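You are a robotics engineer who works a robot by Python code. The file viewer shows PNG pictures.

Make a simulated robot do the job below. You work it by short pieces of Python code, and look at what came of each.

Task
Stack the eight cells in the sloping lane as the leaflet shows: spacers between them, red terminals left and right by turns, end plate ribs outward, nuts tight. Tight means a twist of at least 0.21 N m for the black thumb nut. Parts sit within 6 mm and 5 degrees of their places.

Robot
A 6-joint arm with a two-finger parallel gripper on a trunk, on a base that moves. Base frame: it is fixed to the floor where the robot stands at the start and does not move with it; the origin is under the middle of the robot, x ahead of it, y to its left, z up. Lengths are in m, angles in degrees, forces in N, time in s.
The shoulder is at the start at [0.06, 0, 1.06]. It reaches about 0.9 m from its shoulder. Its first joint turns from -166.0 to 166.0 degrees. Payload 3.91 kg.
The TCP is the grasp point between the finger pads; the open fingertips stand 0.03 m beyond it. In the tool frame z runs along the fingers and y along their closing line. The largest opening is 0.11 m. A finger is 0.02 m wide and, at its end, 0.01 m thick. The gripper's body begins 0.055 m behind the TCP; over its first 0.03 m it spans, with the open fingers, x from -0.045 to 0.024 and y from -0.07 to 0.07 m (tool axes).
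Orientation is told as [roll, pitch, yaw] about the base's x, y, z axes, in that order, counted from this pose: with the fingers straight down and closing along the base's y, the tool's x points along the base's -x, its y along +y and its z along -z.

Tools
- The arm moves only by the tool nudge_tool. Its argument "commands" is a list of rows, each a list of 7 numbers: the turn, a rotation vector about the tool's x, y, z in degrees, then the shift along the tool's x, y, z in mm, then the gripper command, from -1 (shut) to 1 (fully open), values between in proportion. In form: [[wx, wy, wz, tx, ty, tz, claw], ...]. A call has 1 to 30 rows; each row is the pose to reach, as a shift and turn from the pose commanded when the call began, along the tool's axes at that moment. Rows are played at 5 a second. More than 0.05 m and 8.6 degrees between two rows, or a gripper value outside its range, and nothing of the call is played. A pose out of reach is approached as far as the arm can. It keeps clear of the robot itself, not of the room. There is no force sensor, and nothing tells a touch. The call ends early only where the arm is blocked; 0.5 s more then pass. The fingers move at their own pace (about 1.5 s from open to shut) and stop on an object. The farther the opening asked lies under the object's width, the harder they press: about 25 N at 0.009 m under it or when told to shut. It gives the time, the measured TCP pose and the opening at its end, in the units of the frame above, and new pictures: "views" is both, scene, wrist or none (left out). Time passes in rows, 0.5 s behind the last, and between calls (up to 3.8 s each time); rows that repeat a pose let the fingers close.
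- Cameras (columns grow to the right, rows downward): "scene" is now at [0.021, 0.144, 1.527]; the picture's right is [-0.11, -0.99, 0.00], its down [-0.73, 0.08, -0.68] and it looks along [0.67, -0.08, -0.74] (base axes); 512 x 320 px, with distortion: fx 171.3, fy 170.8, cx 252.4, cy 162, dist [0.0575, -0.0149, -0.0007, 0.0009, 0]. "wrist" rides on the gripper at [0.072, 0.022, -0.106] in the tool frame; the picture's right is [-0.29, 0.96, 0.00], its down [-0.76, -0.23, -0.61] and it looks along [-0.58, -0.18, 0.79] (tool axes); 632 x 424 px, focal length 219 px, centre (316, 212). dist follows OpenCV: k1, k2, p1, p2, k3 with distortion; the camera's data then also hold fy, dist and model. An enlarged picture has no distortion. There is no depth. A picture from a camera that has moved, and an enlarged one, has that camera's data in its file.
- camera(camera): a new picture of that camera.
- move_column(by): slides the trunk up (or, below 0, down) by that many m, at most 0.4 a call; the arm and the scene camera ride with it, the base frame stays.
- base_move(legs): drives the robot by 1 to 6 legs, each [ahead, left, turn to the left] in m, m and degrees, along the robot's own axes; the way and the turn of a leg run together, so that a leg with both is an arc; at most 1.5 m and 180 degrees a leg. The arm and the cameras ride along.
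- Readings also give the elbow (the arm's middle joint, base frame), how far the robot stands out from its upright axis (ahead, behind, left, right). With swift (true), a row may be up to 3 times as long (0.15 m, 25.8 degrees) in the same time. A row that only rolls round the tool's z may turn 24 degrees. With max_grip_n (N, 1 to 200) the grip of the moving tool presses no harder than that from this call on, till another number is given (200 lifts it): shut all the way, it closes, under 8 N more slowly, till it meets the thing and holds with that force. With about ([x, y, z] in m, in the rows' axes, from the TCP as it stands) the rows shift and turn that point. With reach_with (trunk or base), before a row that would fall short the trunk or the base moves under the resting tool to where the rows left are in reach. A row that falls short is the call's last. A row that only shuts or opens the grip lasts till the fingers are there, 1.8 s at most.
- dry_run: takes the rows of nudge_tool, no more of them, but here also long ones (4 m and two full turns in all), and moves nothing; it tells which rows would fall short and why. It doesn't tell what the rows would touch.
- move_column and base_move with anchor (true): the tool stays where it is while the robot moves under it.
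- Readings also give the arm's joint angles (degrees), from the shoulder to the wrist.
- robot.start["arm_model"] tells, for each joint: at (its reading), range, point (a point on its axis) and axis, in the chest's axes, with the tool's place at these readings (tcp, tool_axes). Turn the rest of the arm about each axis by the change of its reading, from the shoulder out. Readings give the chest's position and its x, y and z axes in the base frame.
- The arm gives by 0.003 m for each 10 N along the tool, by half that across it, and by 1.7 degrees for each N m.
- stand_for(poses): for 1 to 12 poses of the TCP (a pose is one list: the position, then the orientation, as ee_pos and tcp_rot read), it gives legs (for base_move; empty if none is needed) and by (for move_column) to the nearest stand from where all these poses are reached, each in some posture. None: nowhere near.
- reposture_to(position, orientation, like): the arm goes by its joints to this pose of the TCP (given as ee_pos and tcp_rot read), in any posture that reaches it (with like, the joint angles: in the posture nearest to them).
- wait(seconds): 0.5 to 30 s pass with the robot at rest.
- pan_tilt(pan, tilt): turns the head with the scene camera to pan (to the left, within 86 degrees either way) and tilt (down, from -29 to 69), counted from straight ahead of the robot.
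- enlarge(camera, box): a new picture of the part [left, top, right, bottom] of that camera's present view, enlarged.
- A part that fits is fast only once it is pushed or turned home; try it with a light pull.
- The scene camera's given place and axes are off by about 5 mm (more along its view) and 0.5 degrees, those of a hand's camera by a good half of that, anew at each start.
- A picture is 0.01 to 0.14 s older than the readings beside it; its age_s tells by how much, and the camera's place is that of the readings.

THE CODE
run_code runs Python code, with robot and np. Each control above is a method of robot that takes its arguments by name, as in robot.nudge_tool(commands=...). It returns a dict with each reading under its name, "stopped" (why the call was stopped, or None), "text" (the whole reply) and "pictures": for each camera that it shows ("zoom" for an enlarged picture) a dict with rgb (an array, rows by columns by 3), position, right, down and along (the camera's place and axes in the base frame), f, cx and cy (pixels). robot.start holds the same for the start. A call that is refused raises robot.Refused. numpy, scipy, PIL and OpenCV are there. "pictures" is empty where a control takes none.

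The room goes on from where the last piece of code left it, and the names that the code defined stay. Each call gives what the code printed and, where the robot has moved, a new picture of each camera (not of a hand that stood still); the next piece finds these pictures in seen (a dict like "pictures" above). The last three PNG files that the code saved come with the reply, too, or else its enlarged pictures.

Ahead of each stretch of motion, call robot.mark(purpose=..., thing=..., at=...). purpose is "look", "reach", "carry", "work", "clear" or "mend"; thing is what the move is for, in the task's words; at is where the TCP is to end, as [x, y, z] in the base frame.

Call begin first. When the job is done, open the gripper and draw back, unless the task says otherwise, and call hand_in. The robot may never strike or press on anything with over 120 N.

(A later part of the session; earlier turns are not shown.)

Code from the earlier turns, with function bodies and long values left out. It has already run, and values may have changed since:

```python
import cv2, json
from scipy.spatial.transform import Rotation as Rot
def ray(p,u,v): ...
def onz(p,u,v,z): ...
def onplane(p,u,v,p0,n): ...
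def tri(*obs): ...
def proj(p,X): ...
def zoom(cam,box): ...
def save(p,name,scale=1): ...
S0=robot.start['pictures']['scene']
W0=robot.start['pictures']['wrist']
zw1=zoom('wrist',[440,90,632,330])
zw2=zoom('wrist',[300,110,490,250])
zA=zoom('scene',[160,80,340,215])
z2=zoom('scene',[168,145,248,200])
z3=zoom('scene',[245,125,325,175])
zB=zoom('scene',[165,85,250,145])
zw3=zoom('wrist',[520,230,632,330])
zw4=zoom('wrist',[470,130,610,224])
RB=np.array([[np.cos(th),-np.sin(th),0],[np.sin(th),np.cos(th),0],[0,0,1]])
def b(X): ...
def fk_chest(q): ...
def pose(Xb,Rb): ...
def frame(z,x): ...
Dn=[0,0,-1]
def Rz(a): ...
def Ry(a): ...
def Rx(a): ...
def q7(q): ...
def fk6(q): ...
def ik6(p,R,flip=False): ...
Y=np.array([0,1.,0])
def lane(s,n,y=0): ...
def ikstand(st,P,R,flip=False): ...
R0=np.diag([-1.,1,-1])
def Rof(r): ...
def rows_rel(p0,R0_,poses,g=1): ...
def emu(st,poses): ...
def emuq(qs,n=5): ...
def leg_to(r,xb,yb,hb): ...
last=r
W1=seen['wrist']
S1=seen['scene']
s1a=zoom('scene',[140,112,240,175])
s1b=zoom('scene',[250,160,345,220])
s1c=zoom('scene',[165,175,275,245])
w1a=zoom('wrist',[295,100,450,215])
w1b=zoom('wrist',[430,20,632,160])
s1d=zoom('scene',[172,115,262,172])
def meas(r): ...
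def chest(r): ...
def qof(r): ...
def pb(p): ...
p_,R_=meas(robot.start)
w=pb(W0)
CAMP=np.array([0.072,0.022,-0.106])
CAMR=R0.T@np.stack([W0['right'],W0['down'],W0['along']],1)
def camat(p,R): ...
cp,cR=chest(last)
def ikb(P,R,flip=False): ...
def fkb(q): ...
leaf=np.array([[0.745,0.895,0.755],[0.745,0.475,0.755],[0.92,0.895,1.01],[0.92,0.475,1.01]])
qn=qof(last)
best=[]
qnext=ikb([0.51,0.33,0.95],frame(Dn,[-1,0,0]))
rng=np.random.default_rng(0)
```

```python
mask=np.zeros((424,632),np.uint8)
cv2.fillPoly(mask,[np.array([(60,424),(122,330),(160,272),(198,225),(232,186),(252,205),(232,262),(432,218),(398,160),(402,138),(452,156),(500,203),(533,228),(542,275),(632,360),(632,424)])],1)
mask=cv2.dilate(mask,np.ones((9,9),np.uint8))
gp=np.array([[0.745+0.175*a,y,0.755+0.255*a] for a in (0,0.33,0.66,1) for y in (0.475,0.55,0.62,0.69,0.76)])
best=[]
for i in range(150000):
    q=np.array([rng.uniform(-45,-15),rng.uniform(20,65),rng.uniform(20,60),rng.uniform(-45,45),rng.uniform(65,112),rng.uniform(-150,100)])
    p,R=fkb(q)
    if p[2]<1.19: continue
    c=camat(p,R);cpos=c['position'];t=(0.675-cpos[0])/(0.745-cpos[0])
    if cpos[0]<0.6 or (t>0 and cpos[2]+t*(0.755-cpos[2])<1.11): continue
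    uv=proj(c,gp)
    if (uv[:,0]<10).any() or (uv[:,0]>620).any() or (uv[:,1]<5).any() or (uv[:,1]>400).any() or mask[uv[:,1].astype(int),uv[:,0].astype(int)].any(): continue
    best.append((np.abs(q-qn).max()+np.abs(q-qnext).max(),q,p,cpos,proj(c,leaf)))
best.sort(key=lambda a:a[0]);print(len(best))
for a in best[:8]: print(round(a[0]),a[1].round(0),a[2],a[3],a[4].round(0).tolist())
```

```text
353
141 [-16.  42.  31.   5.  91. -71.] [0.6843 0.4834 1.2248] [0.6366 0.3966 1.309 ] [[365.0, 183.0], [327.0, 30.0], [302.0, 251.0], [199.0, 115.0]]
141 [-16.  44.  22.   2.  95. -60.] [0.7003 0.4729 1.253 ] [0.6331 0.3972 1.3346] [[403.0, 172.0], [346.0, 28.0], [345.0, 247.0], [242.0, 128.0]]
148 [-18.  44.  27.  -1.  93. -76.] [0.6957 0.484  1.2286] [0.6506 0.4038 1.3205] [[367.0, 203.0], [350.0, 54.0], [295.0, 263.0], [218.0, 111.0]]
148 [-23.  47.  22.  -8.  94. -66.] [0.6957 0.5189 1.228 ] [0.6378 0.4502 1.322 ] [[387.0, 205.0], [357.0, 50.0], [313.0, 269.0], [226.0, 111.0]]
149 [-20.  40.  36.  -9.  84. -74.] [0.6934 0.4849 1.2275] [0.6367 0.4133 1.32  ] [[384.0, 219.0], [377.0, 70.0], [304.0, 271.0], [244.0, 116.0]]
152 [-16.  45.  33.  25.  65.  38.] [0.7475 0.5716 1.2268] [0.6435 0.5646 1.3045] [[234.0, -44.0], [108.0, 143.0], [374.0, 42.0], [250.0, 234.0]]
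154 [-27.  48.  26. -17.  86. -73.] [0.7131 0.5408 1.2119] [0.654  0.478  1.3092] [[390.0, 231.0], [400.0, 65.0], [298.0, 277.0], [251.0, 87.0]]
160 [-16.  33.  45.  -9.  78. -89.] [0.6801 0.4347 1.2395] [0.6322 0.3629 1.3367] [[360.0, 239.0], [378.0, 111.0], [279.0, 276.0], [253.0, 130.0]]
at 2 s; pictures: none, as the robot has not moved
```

```python
from scipy.spatial.transform import Slerp
gp2=np.array([[0.745+0.175*a,y,0.755+0.255*a] for a in (0.02,0.33,0.66,0.9) for y in (0.49,0.55,0.62,0.69,0.76,0.87)])
best=[]
for i in range(150000):
    q=np.array([rng.uniform(-35,-10),rng.uniform(30,60),rng.uniform(20,50),rng.uniform(-10,45),rng.uniform(50,100),rng.uniform(-30,90)])
    p,R=fkb(q)
    if p[2]<1.2: continue
    c=camat(p,R);cpos=c['position'];t=(0.675-cpos[0])/(0.745-cpos[0])
    if cpos[0]<0.6 or (t>0 and cpos[2]+t*(0.755-cpos[2])<1.11): continue
    uv=proj(c,gp2)
    if (uv[:,0]<5).any() or (uv[:,0]>620).any() or (uv[:,1]<3).any() or (uv[:,1]>400).any(): continue
    m=mask[uv[:,1].astype(int),uv[:,0].astype(int)].sum()
    best.append((m*100+np.abs(q-qn).max()+np.abs(q-qnext).max(),q,p,cpos,proj(c,leaf)))
best.sort(key=lambda a:a[0]);print(len(best))
for a in best[:8]: print(round(a[0]),a[1].round(0),a[2],a[3],a[4].round(0).tolist())

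# ---------- motion helpers (bench frame) ----------
cmd=dict(p=None,R=None,g=1.0)
def resync(r):
    global cp,cR
    cp,cR=chest(r);p,R=meas(r);p2,R2=fkb(qof(r))
    cmd['p']=(p+p2)/2;cmd['R']=Rot.from_matrix([R,R2]).mean().as_matrix()
resync(last);print(cmd)
def ang(Ra,Rb): return np.degrees(Rot.from_matrix(Ra.T@Rb).magnitude())
def seg(a,b_,n=200):
    sp=Slerp([0,1],Rot.from_matrix([a[1],b_[1]]));ts=np.linspace(0,1,n+1)[1:]
    return [(a[0]+(b_[0]-a[0])*t,R) for t,R in zip(ts,sp(ts).as_matrix())]
def jseg(qa,qb,n=200): return [fkb(qa+(qb-qa)*t) for t in np.linspace(0,1,n+1)[1:]]
def sample(dense,dmax=0.045,amax=8.0,ease=(1,1),start=None):
    """evenly timed rows along a dense path, with eased first/last steps"""
    pts=[start or (cmd['p'],cmd['R'])]+list(dense)
    P=np.array([a[0] for a in pts]);Rs=Rot.from_matrix(np.array([a[1] for a in pts]))
    c=np.maximum(np.linalg.norm(np.diff(P,axis=0),axis=1)/dmax,np.degrees((Rs[:-1].inv()*Rs[1:]).magnitude())/amax)+1e-9
    c=np.r_[0,np.cumsum(c)];n=1
    while True:
        w=np.ones(n)
        if n>2:
            if ease[0]: w[0]=0.55
            if ease[1]: w[-1]=0.45
        if w.sum()>=c[-1]: break
        n+=1
    ts=np.minimum(np.cumsum(w)/w.sum()*c[-1],c[-1]);sp=Slerp(c,Rs)
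    return [(np.array([np.interp(t,c,P[:,k]) for k in range(3)]),sp(t).as_matrix()) for t in ts]
def mkrows(poses,g):
    gs=[g]*len(poses) if np.isscalar(g) else list(g)
    return [[float(x) for x in list(np.degrees(Rot.from_matrix(cmd['R'].T@R).as_rotvec()))+list(1000*cmd['R'].T@(p-cmd['p']))+[gg]] for (p,R),gg in zip(poses,gs)]
def play(poses,g=None,views=None,**kw):
    global last,cp,cR
    if g is None: g=cmd['g']
    gs=[g]*len(poses) if np.isscalar(g) else list(g)
    for i in range(0,len(poses),30):
        ch=poses[i:i+30];a=dict(kw)
        if views and i+30>=len(poses): a['views']=views
        r=robot.nudge_tool(commands=mkrows(ch,gs[i:i+30]),**a);last=r
        cmd['p'],cmd['R'],cmd['g']=ch[-1][0].copy(),ch[-1][1].copy(),gs[i:i+30][-1]
        p,R=meas(r);cp,cR=chest(r)
        print('t',r['time_s'],'pos',p,'err mm',(1000*(p-cmd['p'])).round(1),'deg',np.degrees(Rot.from_matrix(cmd['R'].T@R).as_rotvec()).round(2),'w',r['width'],'q',qof(r),'cz',round(cp[2],3))
        if r['stopped'] or 'short' in r['text']:
            print('STOPPED',r['text']);raise RuntimeError('stopped')
    return r
def dry(poses):
    idx=np.unique(np.linspace(0,len(poses)-1,min(30,len(poses))).round().astype(int))
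    return robot.dry_run(commands=mkrows([poses[i] for i in idx],1))['text']
def mark(purpose,thing,P): robot.mark(purpose=purpose,thing=thing,at=[float(x) for x in RB@np.array(P)])
def gcmd(w): return float(np.clip(w/0.055-1,-1,1))
```

```text
3619
141 [-14.  52.  21.  38.  76.  14.] [0.7465 0.5883 1.2512] [0.6431 0.5378 1.3118] [[234.0, -1.0], [0.0, 92.0], [333.0, 110.0], [165.0, 245.0]]
144 [-11.  45.  27.  42.  72.  23.] [0.7411 0.5532 1.2958] [0.634  0.5136 1.3581] [[194.0, -3.0], [28.0, 136.0], [312.0, 82.0], [192.0, 236.0]]
154 [-12.  35.  35.  41.  56.  41.] [0.7283 0.5522 1.3761] [0.6127 0.5318 1.432 ] [[79.0, 14.0], [6.0, 213.0], [233.0, 60.0], [186.0, 243.0]]
157 [-12.  46.  30.  25.  84.  39.] [0.717  0.5159 1.2057] [0.6365 0.5142 1.3079] [[327.0, 1.0], [214.0, 151.0], [456.0, 56.0], [317.0, 235.0]]
160 [-16.  46.  20.  37.  72.  33.] [0.7306 0.5967 1.327 ] [0.6223 0.5602 1.389 ] [[170.0, 13.0], [12.0, 162.0], [291.0, 93.0], [176.0, 252.0]]
162 [-11.  49.  25.  27.  91.  40.] [0.7114 0.5089 1.2109] [0.639  0.5027 1.3187] [[336.0, 27.0], [227.0, 163.0], [460.0, 72.0], [326.0, 244.0]]
164 [-13.  49.  21.  26.  88.  37.] [0.7201 0.5284 1.2408] [0.6338 0.5187 1.3375] [[312.0, 12.0], [191.0, 143.0], [423.0, 77.0], [289.0, 231.0]]
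164 [-10.  43.  22.  43.  73.  38.] [0.7336 0.5486 1.3581] [0.6263 0.514  1.4229] [[150.0, 29.0], [37.0, 187.0], [274.0, 82.0], [194.0, 244.0]]
{'p': array([0.2902, 0.0837, 1.2886]), 'R': array([[-1.    , -0.0015,  0.0015],
       [-0.0015,  1.    , -0.0006],
       [-0.0015, -0.0006, -1.    ]]), 'g': 1.0}
at 2 s; pictures: none, as the robot has not moved
```

```python
ql=np.array([-12,46,30,25,84,39.])
path=sample(jseg(ikb(cmd['p'],cmd['R']),ql))
print(len(path),min(p[2] for p,R in path),dry(path))
mark('look','leaflet',path[-1][0])
r=play(path,1,views='both')
W2=r['pictures']['wrist']
l1=zoom('wrist',[190,0,470,245])
```

```text
17 1.2124870573007656 every row is in reach
t 6.6 pos [0.7144 0.5175 1.2106] err mm [-0.1 -0.3 -1.9] deg [ 0.08 -0.01  0.07] w 0.1099 q [-11.9  45.5  30.8  25.1  83.7  39. ] cz 1.059
at 7 s; pictures: scene, wrist, 044_zoom.png
```

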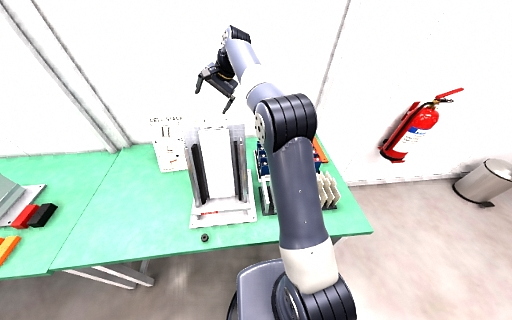

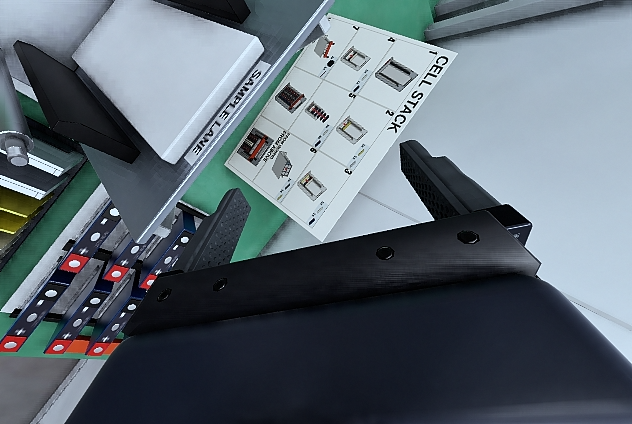

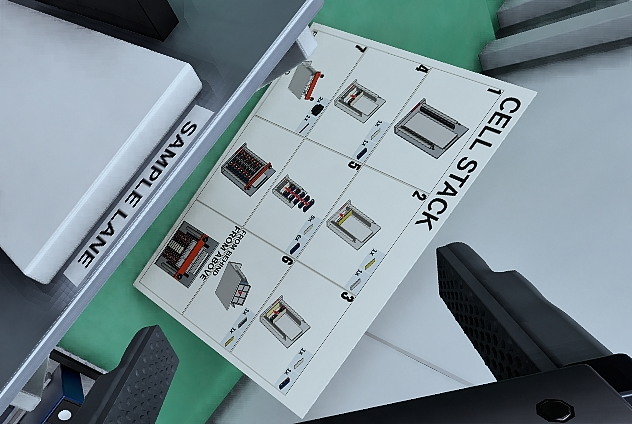

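```python
def tiles(cam,box,k=6):
    W,H=(632,424) if cam=='wrist' else (512,320)
    w,h=W/k,H/k;out=[]
    nx=max(1,int(np.ceil((box[2]-box[0]-6)/(w-6))));ny=max(1,int(np.ceil((box[3]-box[1]-6)/(h-6))))
    for y in np.linspace(box[1],max(box[1],box[3]-h),ny):
        for x in np.linspace(box[0],max(box[0],box[2]-w),nx):
            x=min(x,W-w);y=min(y,H-h)
            out.append(zoom(cam,[int(x),int(y),int(x+w),int(y+h)]))
    return out
def mosaic(base,ts,box,k=6):
    u0,v0,u1,v1=box;Wd,Ht=int((u1-u0)*k),int((v1-v0)*k)
    p={a:base[a] for a in ('position','right','down','along')};p.update(f=base['f']*k,cx=(base['cx']-u0)*k,cy=(base['cy']-v0)*k)
    uu,vv=np.meshgrid(np.arange(Wd),np.arange(Ht))
    D=((uu-p['cx'])/p['f'])[...,None]*np.array(p['right'])+((vv-p['cy'])/p['f'])[...,None]*np.array(p['down'])+np.array(p['along'])
    im=np.zeros((Ht,Wd,3),np.uint8)
    for t in ts:
        z=D@t['along'];x=(D@t['right']/z*t['f']+t['cx']).astype(np.float32);y=(D@t['down']/z*t['f']+t['cy']).astype(np.float32)
        h,w=t['rgb'].shape[:2];m=(x>1)&(x<w-2)&(y>1)&(y<h-2)
        im[m]=cv2.remap(t['rgb'],x,y,cv2.INTER_CUBIC)[m]
    p['rgb']=im;return p
def big(cam,base,box,k=6): return mosaic(base,tiles(cam,box,k),box,k)
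LM=big('wrist',W2,[215,5,465,250])
src=np.array([[457.5,53.5],[322,241.5],[225.5,163.5],[322,11]]);src=((src-[215,5])*6).astype(np.float32)
Hm=cv2.getPerspectiveTransform(src,np.float32([[0,0],[1680,0],[1680,1188],[0,1188]]))
LF=cv2.warpPerspective(LM['rgb'],Hm,(1680,1188),flags=cv2.INTER_CUBIC)
save(LF,'leaflet.png')
```

```text
at 7 s; pictures: leaflet.png
```

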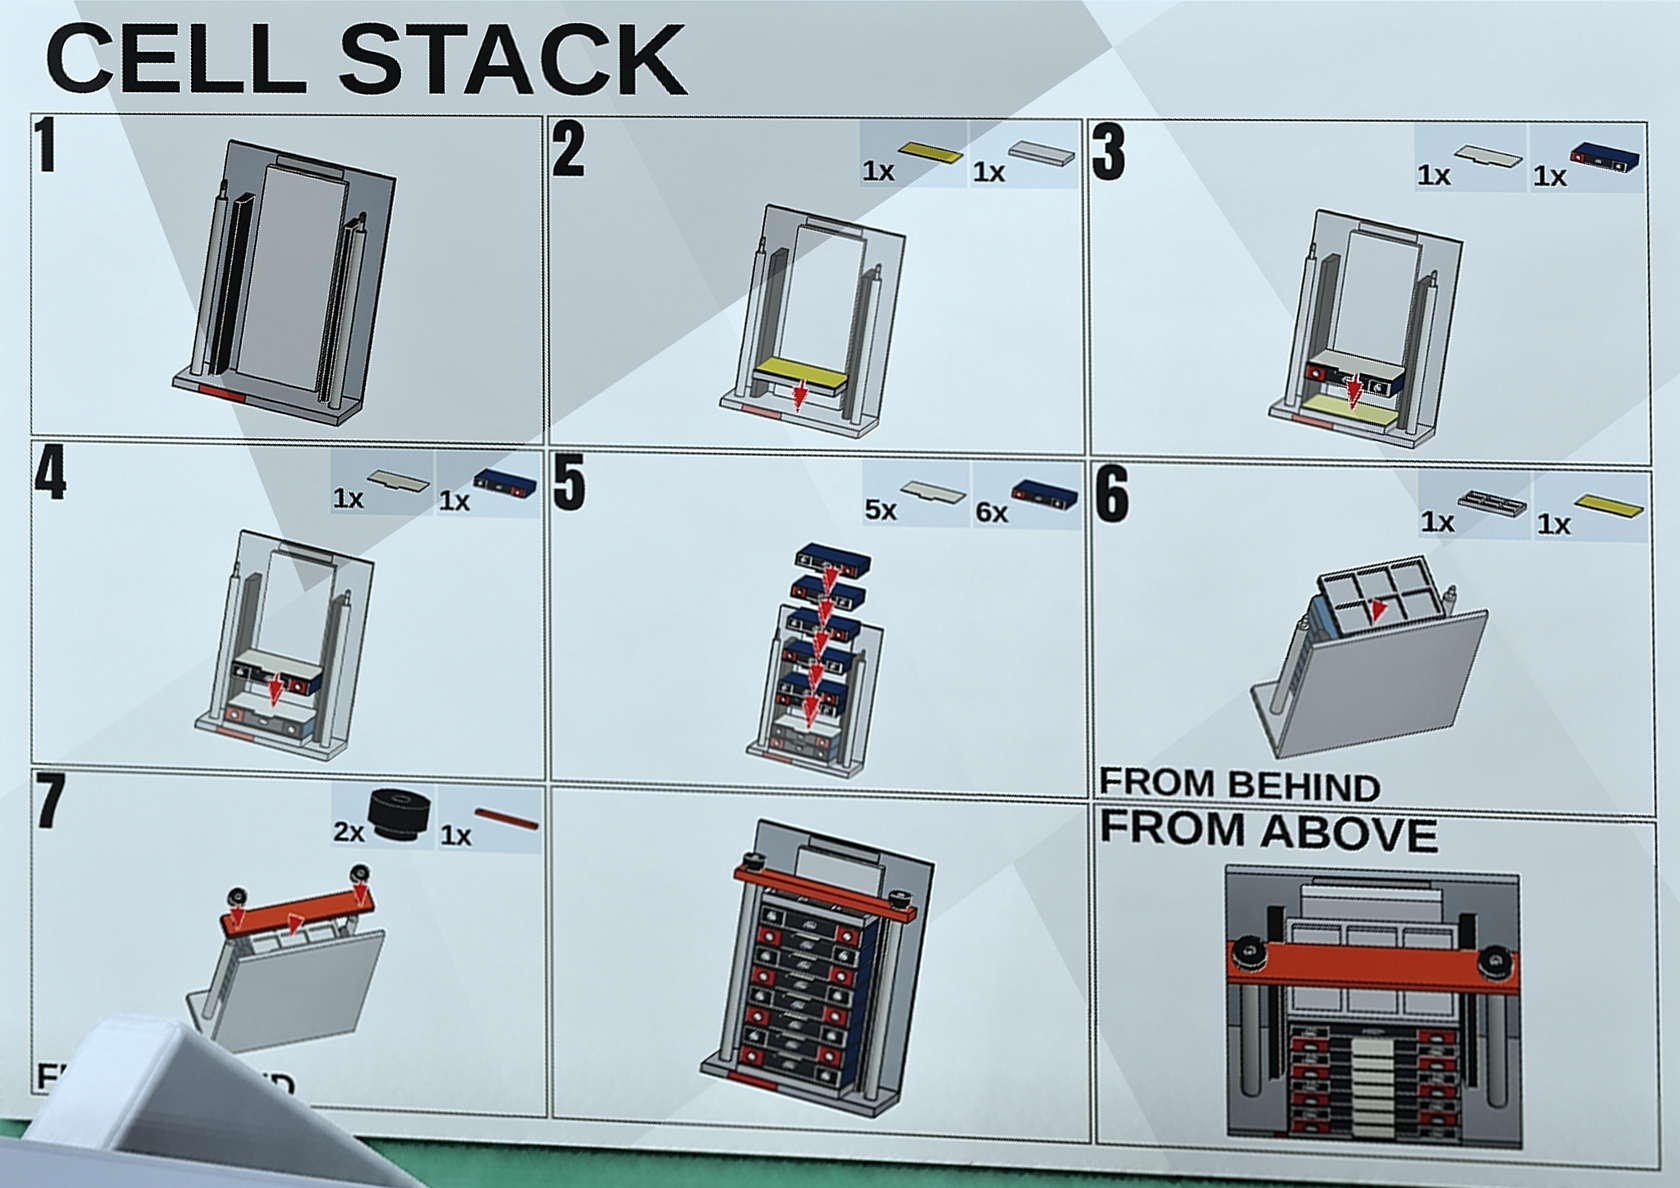

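```python
W2a=big('wrist',W2,[0,150,260,380],4);save(W2a,'a.png')
W2b=big('wrist',W2,[0,0,280,220],4);save(W2b,'b.png')
save(np.hstack([cv2.resize(LF[800:1150,650:1000],None,fx=2.2,fy=2.2,interpolation=cv2.INTER_CUBIC),cv2.resize(LF[770:1120,150:560],None,fx=2.2,fy=2.2,interpolation=cv2.INTER_CUBIC)]),'c.png')
```

```text
at 7 s; pictures: a.png, b.png, c.png
```

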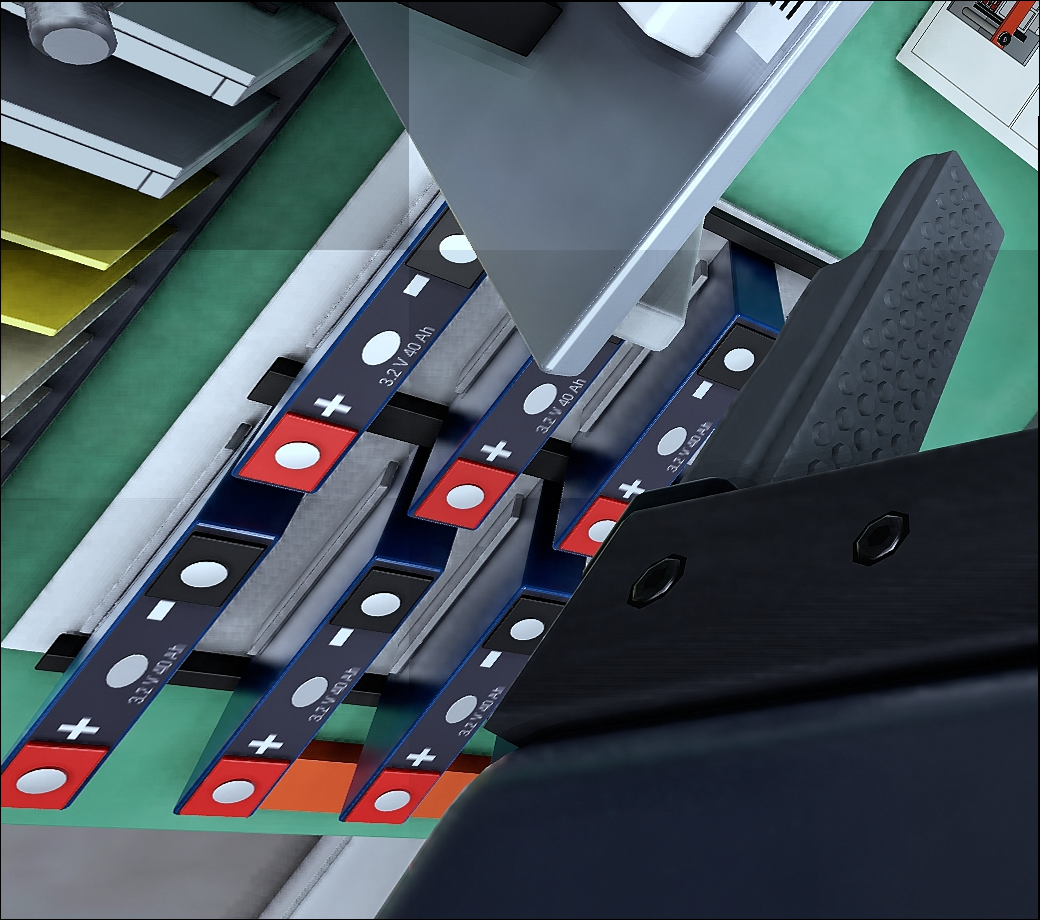

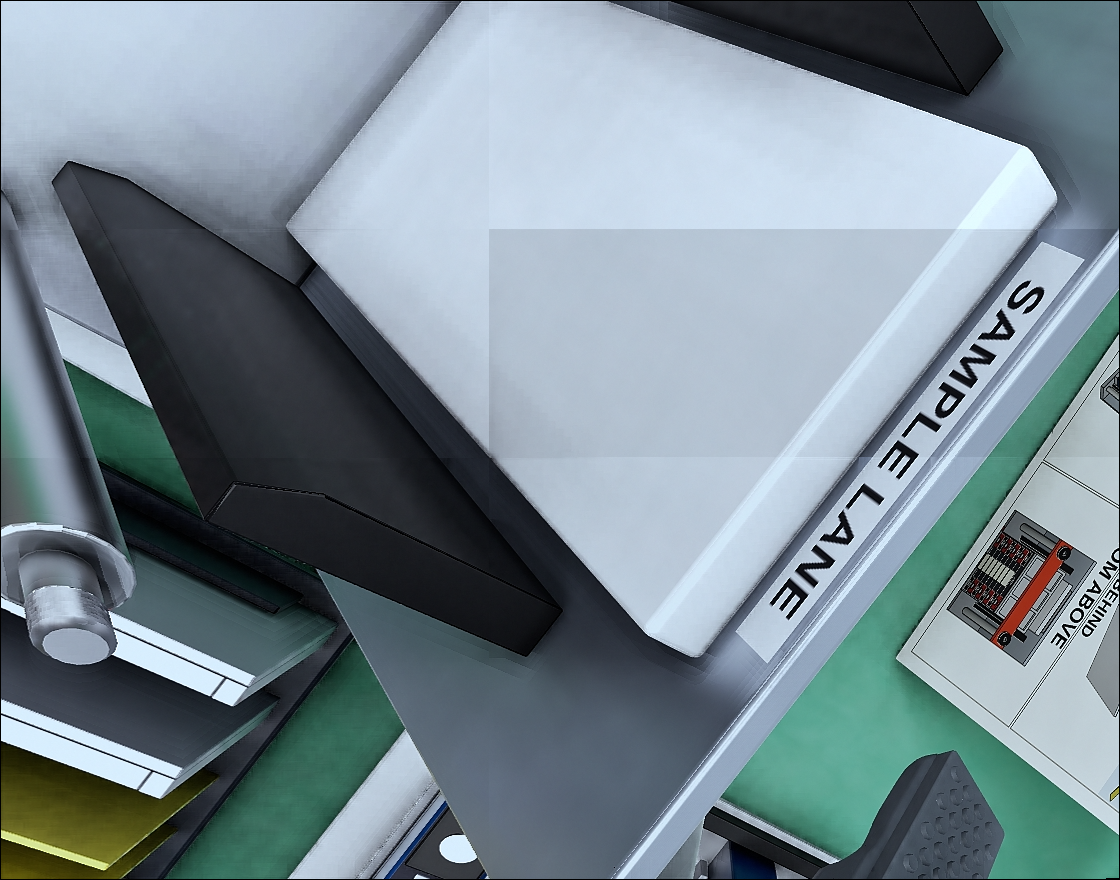

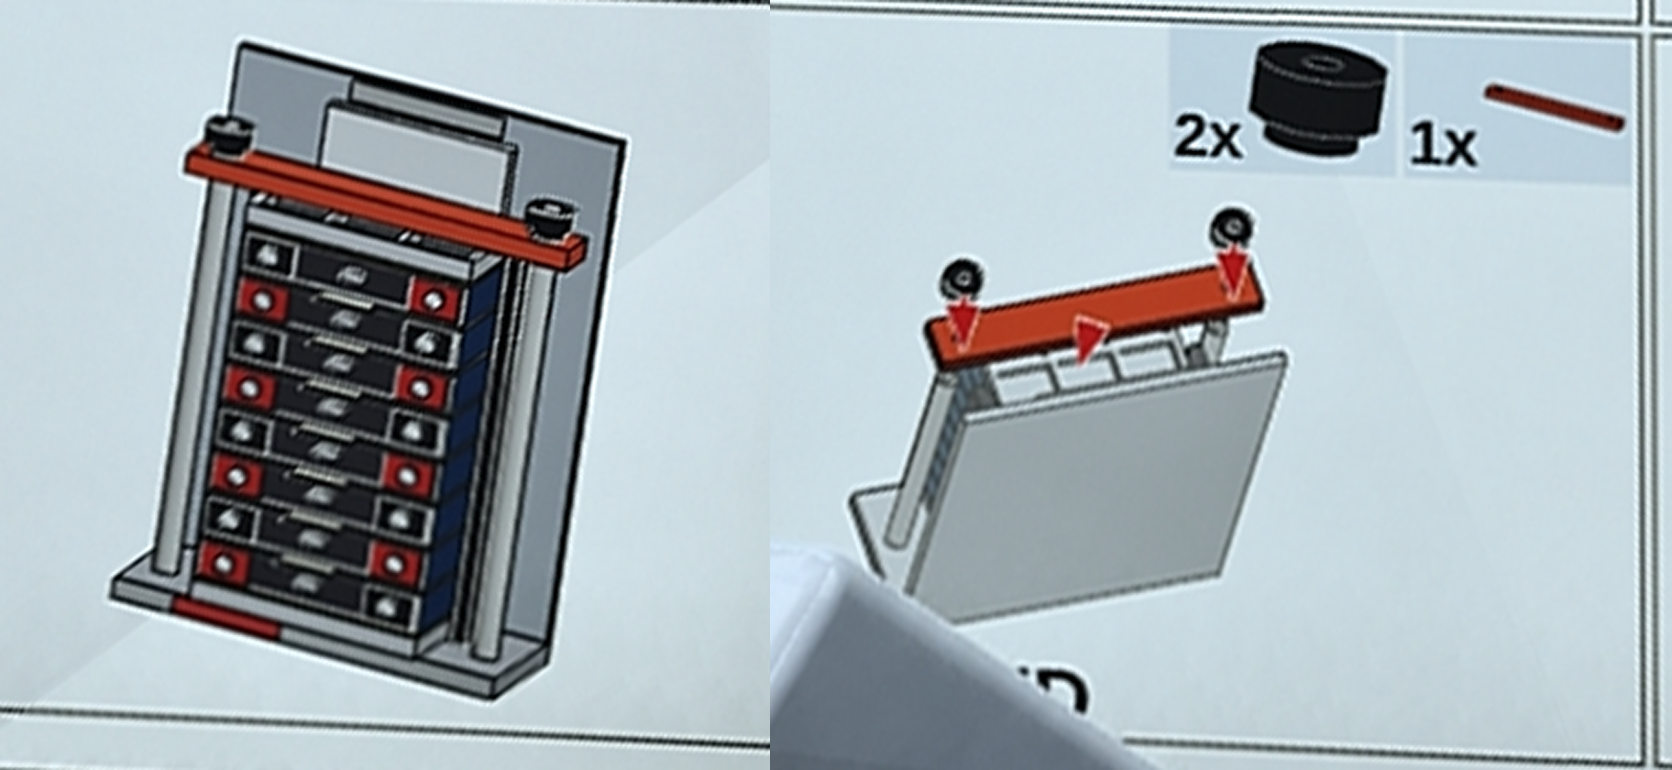

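```python
from scipy.optimize import least_squares
OBS={}
def add(name,*obs): OBS.setdefault(name,[]).extend(obs)
def tag(kind,view,*ps):
    for p in ps: p['kind']=kind;p['view']=view
tag('s','S0',zA,zB,z2,z3,S0);tag('w','W0',zw1,zw2,zw3,zw4,W0);tag('s','S1',s1a,s1b,s1c,s1d,S1);tag('w','W1',w1a,w1b,W1);tag('w','W2',W2a,W2b,W2,LM)
add('boltFL',(z2,84.5,203),(zw4,494,101),(s1c,128,226),(w1b,452.5,133))
add('boltFR',(z2,358.5,266),(zw4,92.5,68),(s1c,408,197),(w1b,77,241.5),(zw2,605,106),(s1b,24,307))
add('boltBR',(z2,450.5,53),(s1d,429,313))
add('nut1',(z2,103.5,270),(s1c,183,285),(w1b,403,58),(zw1,539,67))
add('rodR',(zB,343,160),(zw3,318,214),(s1d,384,124),(W2b,77,646))
add('rodL',(zB,116,127),(s1d,70,147),(s1a,222,149))
add('bedTL',(zB,193,103),(zw3,520,289),(s1d,150,90),(W2b,1024,147))
add('bedTR',(zB,323,121),(s1d,319,82),(W2b,647,634))
add('bedBL',(z2,196,114),(zw4,333,254),(s1c,206,107),(w1b,345,303))
add('bedBR',(z2,312,137),(s1c,323,97),(W2b,288,228))
add('shelfFL',(z2,77,143),(zw4,584,169),(s1c,122,176),(w1b,529,166))
add('shelfFR',(z2,342,200),(zw4,188,137),(s1c,394,150),(w1b,143,270))
add('R1r',(z3,381,211),(zw2,195,341),(W2a,42,780));add('R1b',(z3,251,188),(zw2,298,346),(W2a,204,574))
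add('L1r',(z3,180,176),(zw2,356,349),(w1a,379,410),(W2a,297,455),(s1b,195,9));add('L1b',(z3,59,154),(W2a,458,248),(s1b,83,18))
add('R2r',(z3,385,164),(zw2,186,381),(W2a,233,791));add('R2b',(z3,264,144),(W2a,380,604))
add('R3r',(z3,389,121),(W2a,392,800));add('R3b',(z3,271,103),(W2a,527,629))
add('L2r',(z3,192,132),(W2a,464,496));add('L3b',(z3,89,73),(W2a,739,360))
def corr(p,mount,dv=np.zeros(6)):
    M=np.stack([p['right'],p['down'],p['along']],1);U,_,Vt=np.linalg.svd(M);M=U@Vt
    q=dict(p);q['position']=RB.T@(np.array(p['position'])+M@mount[:3])+dv[:3]
    M=Rot.from_rotvec(dv[3:]).as_matrix()@RB.T@M@Rot.from_rotvec(mount[3:]).as_matrix()
    q['right'],q['down'],q['along']=M.T;return q
MT={'w':np.zeros(6),'s':np.zeros(6)};DV={};PT={}
def C(p,kind=None): return corr(p,MT[kind or p.get('kind','w')],DV.get(p.get('view'),np.zeros(6)))
def bundle(verbose=True,spx=1.2):
    names=[n for n in OBS if len({o[0]['view'] for o in OBS[n]})>1];views=sorted({o[0]['view'] for n in names for o in OBS[n]})
    x0=np.r_[MT['w'],MT['s'],np.concatenate([DV.get(v,np.zeros(6)) for v in views]),np.concatenate([tri(*[(C(p),u,v) for p,u,v in OBS[n]])[0] for n in names])]
    pics={id(o[0]):o[0] for n in names for o in OBS[n]}
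    def res(x,det=False):
        m={'w':x[:6],'s':x[6:12]};dv=dict(zip(views,x[12:12+6*len(views)].reshape(-1,6)));X=x[12+6*len(views):].reshape(-1,3)
        cc={k:corr(p,m[p['kind']],dv[p['view']]) for k,p in pics.items()}
        out=[];D={}
        for n,P in zip(names,X):
            for p,u,v in OBS[n]:
                e=proj(cc[id(p)],P)[0]-[u,v];out+=list(e/spx);D.setdefault(n,[]).append(round(float(np.linalg.norm(e)),1))
        if det: return D
        out+=list(m['w']/([0.003]*3+[0.005]*3))+list(m['s']/([0.005,0.005,0.01]+[0.009]*3))
        for v in views: out+=list(dv[v]/([0.0006]*3+[0.0012]*3))
        return np.array(out)
    s=least_squares(res,x0,loss='soft_l1',f_scale=2,x_scale=0.001);x=s.x
    MT['w'],MT['s']=x[:6],x[6:12];DV.update(dict(zip(views,x[12:12+6*len(views)].reshape(-1,6))));PT.update(dict(zip(names,x[12+6*len(views):].reshape(-1,3))))
    sd=np.sqrt(np.diag(np.linalg.inv(s.jac.T@s.jac)))
    print('wrist',(x[:3]*1000).round(1),np.degrees(x[3:6]).round(2),'+-',(sd[:3]*1000).round(1),np.degrees(sd[3:6]).round(2));print('scene',(x[6:9]*1000).round(1),np.degrees(x[9:12]).round(2))
    if verbose:
        D=res(x,True)
        for i,n in enumerate(names): print(n,PT[n],(1000*sd[12+6*len(views)+3*i:][:3]).round(1),D[n])
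        for v in views: print(v,(DV[v][:3]*1000).round(1),np.degrees(DV[v][3:]).round(2))
bundle()
```

```text
wrist [-0.3 -2.6  0.4] [-0.07  0.17 -0.15] +- [2.  2.6 2.6] [0.17 0.13 0.16]
scene [-0.3 -4.2  5.6] [0.31 0.06 0.29]
boltFL [0.4233 0.6741 0.7724] [3.1 3.8 4.3] [0.5, 0.2, 0.7, 0.3]
boltFR [0.4214 0.3999 0.7715] [2.8 3.1 4.1] [0.5, 0.3, 0.7, 0.2, 0.0, 0.5]
boltBR [0.6993 0.3965 0.7747] [4.9 3.1 6.4] [0.8, 0.8]
nut1 [0.3582 0.6158 0.7774] [3.2 3.7 4.4] [0.5, 0.4, 1.1, 2.3]
rodR [0.594  0.4303 1.1081] [2.3 2.3 3.1] [1.4, 1.8, 1.0, 1.0]
rodL [0.5935 0.6401 1.1082] [3.8 3.1 3.9] [0.5, 0.4, 0.7]
bedTL [0.6495 0.5934 1.1082] [2.4 2.7 3.3] [2.0, 1.2, 1.0, 0.3]
bedTR [0.6494 0.4751 1.1053] [2.3 2.3 3.2] [4.2, 1.3, 0.8]
bedBL [0.5191 0.5954 0.8167] [2.9 3.5 4.1] [0.4, 0.6, 0.8, 1.0]
bedBR [0.5194 0.4773 0.8149] [2.5 3.  4.1] [0.4, 0.8, 0.2]
shelfFL [0.4343 0.6604 0.8516] [3.  3.6 4. ] [0.3, 0.3, 0.4, 0.4]
shelfFR [0.4313 0.4109 0.8521] [2.7 3.  3.9] [2.4, 1.0, 0.8, 2.0]
R1r [0.6601 0.0338 0.8684] [2.  2.2 4.3] [0.6, 1.4, 0.2]
R1b [0.6609 0.142  0.8687] [2.  2.3 4.1] [1.1, 0.6, 0.5]
L1r [0.6615 0.2037 0.8683] [2.1 2.3 4.1] [0.7, 0.9, 0.8, 0.1, 0.8]
L1b [0.662  0.3122 0.869 ] [2.1 2.5 4.1] [0.6, 0.3, 1.7]
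R2r [0.7179 0.0337 0.869 ] [2.  2.1 4.4] [0.1, 0.3, 0.2]
R2b [0.7195 0.1392 0.8667] [2.  2.3 4.3] [1.3, 0.6]
R3r [0.7761 0.0328 0.8689] [2.1 2.2 4.5] [0.4, 0.2]
R3b [0.778  0.139  0.8669] [2.1 2.3 4.4] [0.3, 0.2]
L2r [0.7194 0.2031 0.8683] [2.1 2.3 4.2] [0.1, 0.0]
L3b [0.7791 0.3107 0.8686] [2.2 2.5 4.3] [0.7, 0.4]
S0 [-0.1  0.2  0.2] [ 0.04 -0.01  0.02]
S1 [ 0.1 -0.2 -0.1] [-0.03  0.01 -0.02]
W0 [ 0.1 -0.1 -0.1] [-0.02  0.01 -0.02]
W1 [-0.  0.  0.] [0.02 0.01 0.02]
W2 [-0.   0.1  0.1] [-0.02 -0.02 -0.01]
at 7 s; pictures: none, as the robot has not moved
```

```python
add('E1fl',(s1b,90,232),(w1a,568,83));add('E1fr',(s1b,108,230),(w1a,547,88))
add('E1bl',(s1b,65,86),(W2a,252,82));add('E1br',(s1b,80,85),(W2a,235,105))
add('E2fl',(s1b,139,227),(w1a,500,103));add('E2fr',(s1b,158,225),(w1a,479,108))
add('E2bl',(s1b,108,80),(W2a,180,170));add('E2br',(s1b,123,79),(W2a,160,197))
add('Y1f',(s1b,198,221),(w1a,429,124));add('Y1b',(s1b,160,80),(w1a,437,311),(W2a,104,267))
add('Y2f',(s1b,235,216),(w1a,381,136));add('Y2b',(s1b,191,75),(w1a,396,321),(W2a,54,332))
for i,(a,c,d,e) in enumerate(zip([(272,214),(306,207),(342,205),(378,202),(414,197),(448,193),(483,190)],[(334,146),(290,159),(245,172),(201,185),(157,197),(115,209),(74,219)],
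   [(222,72),(253,69),(285,67),(316,64),(348,62),(381,59),(411,55)],[(356,330),(317,339),(277,348),(239,357),(202,366),(165,373),(130,383)])):
    add(f'P{i+1}f',(s1b,*a),(w1a,*c));add(f'P{i+1}b',(s1b,*d),(w1a,*e))
add('P1tabf',(s1b,244,110),(w1a,346,226));add('P7tabf',(s1b,443,91),(w1a,97,290))
add('rackFR',(s1b,464,252),(w1a,57,164));add('rackFL',(s1b,72,292),(w1a,526,33))
add('gRtopFi',(s1d,347,146),(W2b,233,483));add('gRtopFo',(s1d,364,145),(W2b,205,517))
add('gLtopBi',(s1d,141,161),(W2b,967,95),(s1a,286,162))
bundle()
S2=seen['scene'];tag('s','S1',S2)
```

```text
wrist [-0.9 -2.2  0.5] [-0.08  0.2  -0.16] +- [2.  2.5 2.6] [0.17 0.12 0.16]
scene [-4.1 -5.1  6.2] [0.25 0.33 0.34]
boltFL [0.4234 0.6733 0.7731] [3.1 3.8 4.2] [0.6, 0.2, 0.4, 0.2]
boltFR [0.4218 0.3999 0.7712] [2.8 3.1 4. ] [0.7, 0.3, 0.9, 0.7, 0.1, 0.3]
boltBR [0.6981 0.3954 0.7756] [4.8 3.  6.3] [0.8, 0.7]
nut1 [0.3587 0.6156 0.7775] [3.1 3.7 4.3] [0.7, 0.1, 0.8, 2.4]
rodR [0.5941 0.43   1.1081] [2.3 2.3 3.1] [2.2, 1.5, 1.9, 1.2]
rodL [0.5942 0.64   1.1076] [3.8 3.  3.9] [0.4, 0.4, 0.7]
bedTL [0.6495 0.5928 1.1083] [2.4 2.6 3.2] [2.2, 1.4, 0.8, 0.3]
bedTR [0.6494 0.4746 1.1052] [2.3 2.3 3.2] [3.8, 0.7, 0.7]
bedBL [0.5192 0.5948 0.8172] [2.9 3.5 4.1] [0.4, 0.6, 0.8, 0.8]
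bedBR [0.5195 0.477  0.8149] [2.5 3.  4.1] [0.4, 0.9, 0.2]
shelfFL [0.4345 0.6598 0.852 ] [3.  3.5 3.9] [0.6, 0.3, 0.7, 0.4]
shelfFR [0.4317 0.411  0.8517] [2.7 3.  3.9] [2.0, 0.9, 1.0, 1.7]
R1r [0.6603 0.0336 0.868 ] [2.  2.2 4.3] [0.6, 1.6, 0.3]
R1b [0.6611 0.1418 0.8684] [2.  2.3 4.1] [1.1, 0.4, 0.5]
L1r [0.6616 0.2035 0.8682] [2.1 2.3 4. ] [0.9, 0.8, 1.8, 0.1, 1.4]
L1b [0.6621 0.3118 0.8686] [2.2 2.5 4. ] [0.5, 0.3, 1.3]
R2r [0.7181 0.0333 0.8685] [2.  2.1 4.3] [0.3, 0.6, 0.3]
R2b [0.7197 0.1388 0.8662] [2.  2.3 4.3] [1.3, 0.6]
R3r [0.7764 0.0321 0.8681] [2.1 2.2 4.5] [0.6, 0.3]
R3b [0.7782 0.1384 0.8662] [2.1 2.3 4.4] [0.4, 0.2]
L2r [0.7195 0.2027 0.8678] [2.1 2.3 4.2] [0.1, 0.1]
L3b [0.7793 0.3102 0.868 ] [2.2 2.4 4.3] [0.6, 0.3]
E1fl [0.4396 0.3443 0.8576] [2.8 2.8 4.3] [0.3, 0.2]
E1fr [0.4376 0.3301 0.8612] [2.8 2.8 4.3] [0.1, 0.1]
E1bl [0.5856 0.3401 0.8646] [2.3 2.7 4.3] [2.7, 0.8]
E1br [0.5856 0.3287 0.8626] [2.2 2.6 4.2] [0.2, 0.1]
E2fl [0.4409 0.3034 0.8555] [2.8 2.8 4.4] [0.7, 0.5]
E2fr [0.4384 0.2887 0.8601] [2.8 2.7 4.4] [0.7, 0.6]
E2bl [0.5851 0.3014 0.8681] [2.2 2.7 4.3] [1.9, 0.6]
E2br [0.5851 0.2884 0.8667] [2.2 2.6 4.2] [0.5, 0.2]
Y1f [0.4378 0.2561 0.8629] [2.8 2.7 4.6] [2.1, 1.5]
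Y1b [0.5842 0.2545 0.8629] [2.2 2.5 4.1] [1.4, 0.9, 0.4]
Y2f [0.437  0.2254 0.8641] [2.8 2.7 4.6] [0.9, 0.7]
Y2b [0.5843 0.2249 0.8631] [2.2 2.5 4.1] [0.4, 0.4, 0.3]
P1f [0.4348 0.1951 0.8645] [2.7 2.6 4.6] [0.7, 0.5]
P1b [0.5853 0.1948 0.8618] [3.1 2.5 4.9] [0.5, 0.4]
P2f [0.4356 0.166  0.8659] [2.8 2.6 4.7] [1.0, 0.8]
P2b [0.5855 0.165  0.8613] [3.1 2.5 5. ] [0.7, 0.6]
P3f [0.4355 0.1356 0.8649] [2.8 2.6 4.8] [0.3, 0.2]
P3b [0.5858 0.1338 0.8598] [3.2 2.5 5.1] [0.5, 0.4]
P4f [0.4354 0.1051 0.8651] [2.8 2.6 5. ] [1.1, 0.9]
P4b [0.5861 0.1035 0.8593] [3.3 2.5 5.2] [0.6, 0.5]
P5f [0.4351 0.0745 0.8663] [2.8 2.7 5. ] [0.4, 0.3]
P5b [0.5844 0.0736 0.861 ] [3.3 2.6 5.3] [0.1, 0.1]
P6f [0.4357 0.0444 0.8654] [2.8 2.7 5.2] [0.2, 0.2]
P6b [0.5802 0.0441 0.8653] [3.4 2.7 5.5] [0.5, 0.5]
P7f [0.4341 0.0152 0.8669] [2.9 2.8 5.3] [0.1, 0.1]
P7b [0.5808 0.0149 0.8664] [3.5 2.7 5.6] [0.4, 0.4]
P1tabf [0.4999 0.1977 0.8592] [3.2 2.6 5. ] [40.9, 3.2]
P7tabf [0.5045 0.0111 0.8492] [3.7 3.  6.1] [41.3, 3.7]
rackFR [0.4254 0.0008 0.7736] [3.  3.1 6. ] [0.0, 0.0]
rackFL [0.434  0.3557 0.7634] [2.9 3.1 4.8] [0.3, 0.3]
gRtopFi [0.5935 0.4586 1.0907] [2.3 2.4 3.2] [1.2, 0.3]
gRtopFo [0.5933 0.4512 1.0904] [2.3 2.4 3.3] [7.5, 0.6]
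gLtopBi [0.6395 0.611  1.0526] [2.5 2.8 3.4] [0.6, 0.0, 0.7]
S0 [-0.1  0.2  0.3] [ 0.06 -0.01  0.04]
S1 [ 0.1 -0.2 -0.2] [-0.05  0.02 -0.05]
W0 [ 0.  -0.1 -0.3] [-0.02  0.02 -0.03]
W1 [-0.  -0.   0.2] [-0.   -0.02  0.05]
W2 [-0.   0.1  0.1] [ 0.02 -0.01 -0.01]
at 7 s; pictures: none, as the robot has not moved
```

```python
for k in ('P1tabf','P7tabf','gRtopFo'): OBS.pop(k)
OBS['E1bl']=OBS['E1bl'][:1];OBS['E2bl']=OBS['E2bl'][:1]
bundle(False)
print('tab',onplane(C(s1b),244,110,[0,0.195,0],Y),onplane(C(s1b),443,91,[0,0.015,0],Y),onplane(C(s1b),461,127,[0,0.015,0],Y),onplane(C(s1b),457,139,[0,0.015,0],Y))
FR=big('wrist',W2,[385,125,550,290]);save(FR,'a.png')
FL=big('wrist',W2,[115,175,280,340]);save(FL,'b.png')
g=zoom('scene',[180,20,280,120])
save(g,'c.png',2)
```

```text
wrist [-0.7 -2.4  0.5] [-0.1   0.19 -0.16] +- [2.  2.6 2.6] [0.17 0.12 0.16]
scene [-2.4 -5.6  6.1] [0.23 0.2  0.34]
tab [0.5271 0.195  0.882 ] [0.5259 0.015  0.883 ] [0.4883 0.015  0.881 ] [0.4853 0.015  0.8674]
at 7 s; pictures: a.png, b.png, c.png
```

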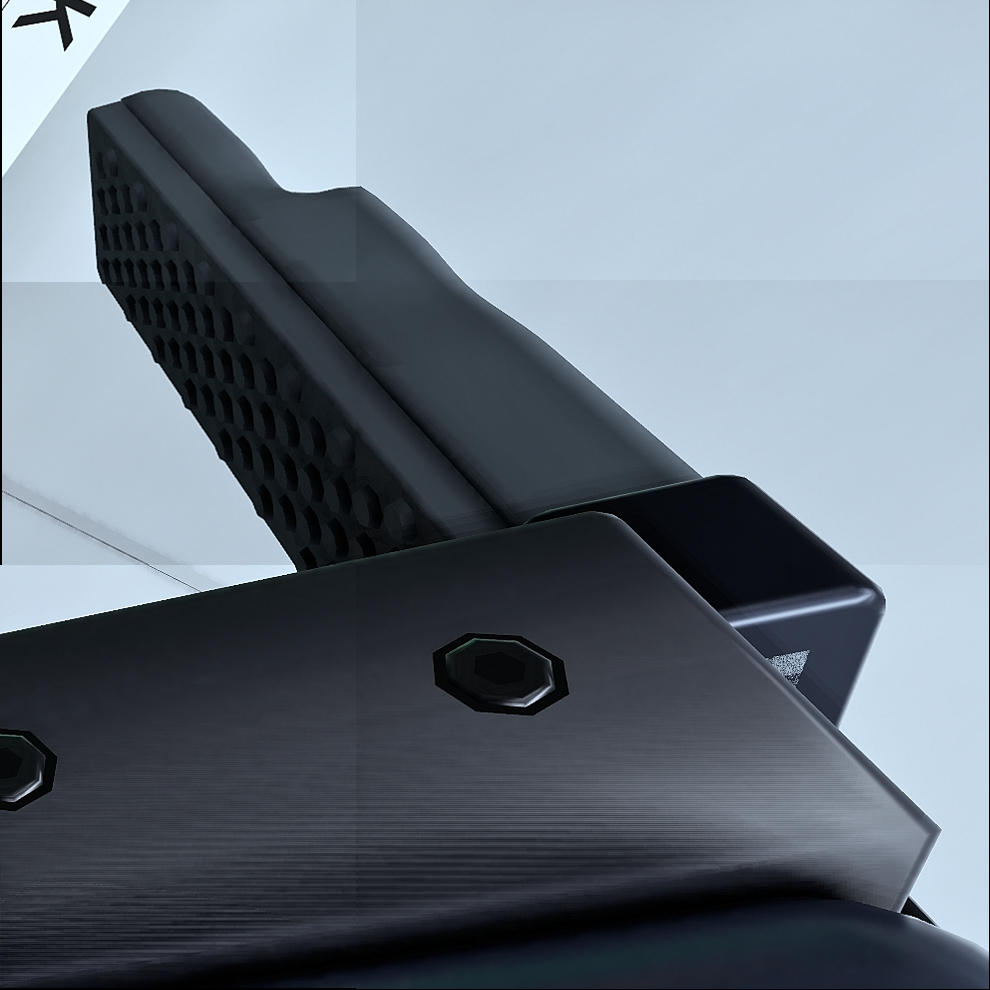

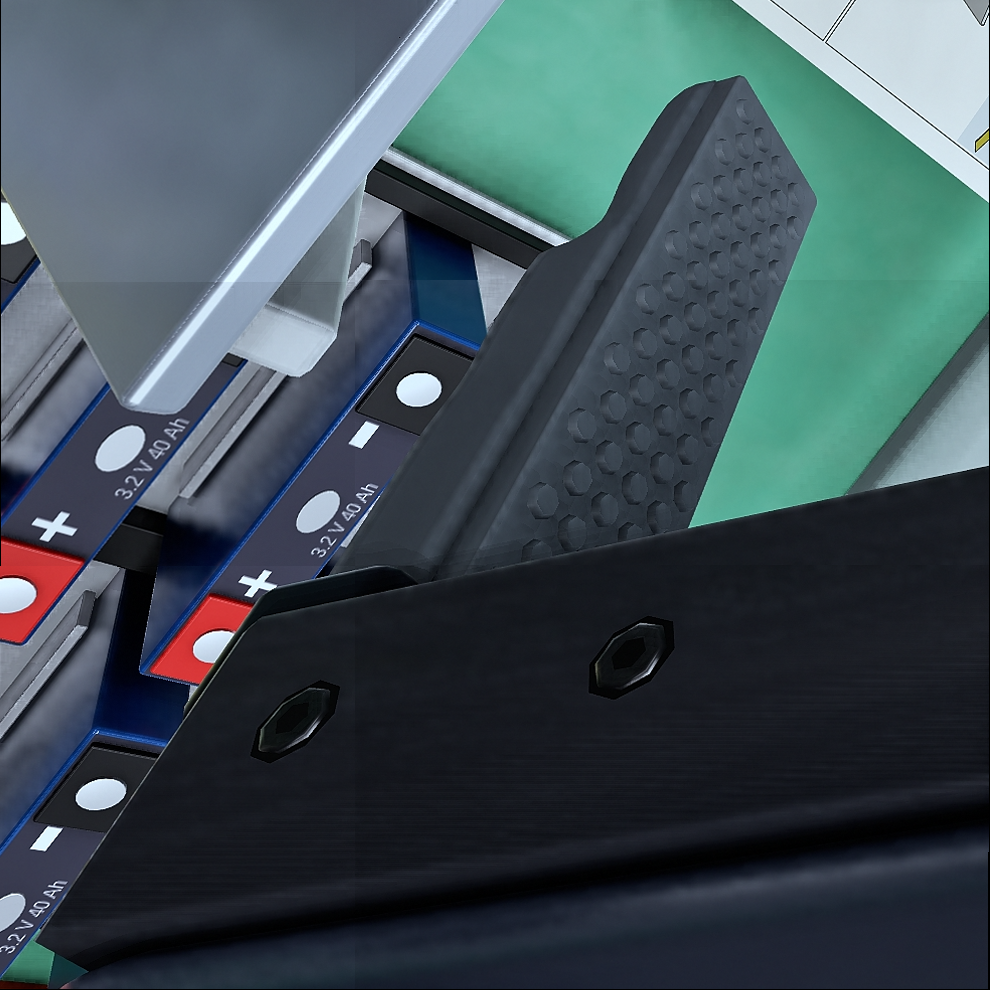

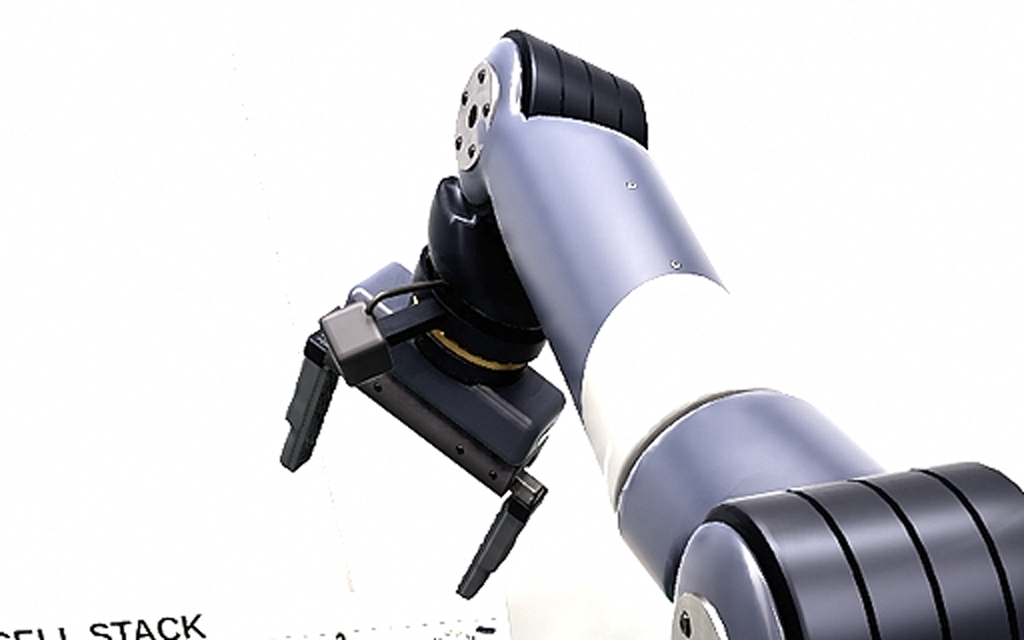

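```python
def toolcam(p,mount=None):
    m=MT['w'] if mount is None else mount
    U,_,Vt=np.linalg.svd(CAMR);M=U@Vt
    q={k:p[k] for k in ('f','cx','cy')};q['position']=CAMP0+M@m[:3];M=M@Rot.from_rotvec(m[3:]).as_matrix();q['right'],q['down'],q['along']=M.T
    if 'rgb' in p:q['rgb']=p['rgb']
    return q
CAMP0=np.array([0.0725,0.0222,-0.1065])
p_,R_=meas(last);print(R_.T@(RB.T@W2['position']-p_))
for m in (np.zeros(6),MT['w']):
    a=toolcam(FR,m);c=toolcam(FL,m)
    print('R tip corners',[(1000*onplane(a,u,v,[0,0.055,0],[0,1,0])).round(1) for u,v in [(88,110),(99,275),(300,568),(455,538)]])
    print('L tip corners',[(1000*onplane(c,u,v,[0,-0.055,0],[0,1,0])).round(1) for u,v in [(741,74),(818,202),(690,526),(470,570)]])
    print('R on z=30',[(1000*onplane(a,u,v,[0,0,0.03],[0,0,1])).round(1) for u,v in [(88,110),(99,275)]],'L',[(1000*onplane(c,u,v,[0,0,0.03],[0,0,1])).round(1) for u,v in [(741,74),(818,202)]])
    print('R outline',[(1000*onplane(a,u,v,[0.01,0,0],[1,0,0])).round(1)[1:].tolist() for u,v in [(88,110),(122,98),(178,91),(235,135),(285,188),(360,187),(420,235),(470,290),(700,475)]])
    print('L outline',[(1000*onplane(c,u,v,[0.01,0,0],[1,0,0])).round(1)[1:].tolist() for u,v in [(741,74),(715,82),(680,92),(640,150),(600,222),(540,254),(490,335),(335,570)]])
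```

```text
[ 0.0718  0.0227 -0.1071]
R tip corners [array([15.4, 55. , 17.1]), array([-2.9, 55. , 17.3]), array([ -2.4,  55. , -31.1]), array([ 15.9,  55. , -49.7])]
L tip corners [array([ 10.4, -55. ,  29.2]), array([ -9.6, -55. ,  29.2]), array([ -9.6, -55. , -23.5]), array([ 10.5, -55. , -43.6])]
R on z=30 [array([ 9.4, 58.4, 30. ]), array([-10.6,  58.4,  30. ])] L [array([ 10. , -55.4,  30. ]), array([-10.1, -55.4,  30. ])]
R outline [[58.1, 28.8], [61.8, 29.4], [66.7, 27.4], [67.6, 14.7], [67.2, 2.6], [72.1, -0.5], [72.3, -10.0], [71.6, -18.9], [72.4, -42.9]]
L outline [[-55.5, 30.1], [-58.9, 29.8], [-63.7, 29.8], [-64.5, 17.6], [-64.0, 3.9], [-69.7, 0.6], [-69.5, -12.1], [-70.0, -39.8]]
R tip corners [array([17.3, 55. , 18.3]), array([-0.7, 55. , 18.2]), array([ -0.2,  55. , -29.8]), array([ 17.9,  55. , -48.2])]
L tip corners [array([ 11.4, -55. ,  31.3]), array([ -8.7, -55. ,  31.4]), array([ -8.5, -55. , -21.5]), array([ 11.8, -55. , -41.7])]
R on z=30 [array([11.9, 58.1, 30. ]), array([-7.9, 58.2, 30. ])] L [array([ 12. , -54.3,  30. ]), array([ -7.9, -54.2,  30. ])]
R outline [[59.2, 34.1], [63.0, 34.8], [68.1, 32.8], [69.0, 19.8], [68.6, 7.4], [73.6, 4.3], [73.9, -5.5], [73.2, -14.7], [74.1, -39.3]]
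L outline [[-56.8, 34.4], [-60.3, 34.1], [-65.1, 34.0], [-65.9, 21.7], [-65.4, 7.8], [-71.3, 4.3], [-71.1, -8.5], [-71.7, -36.7]]
at 7 s; pictures: none, as the robot has not moved
```

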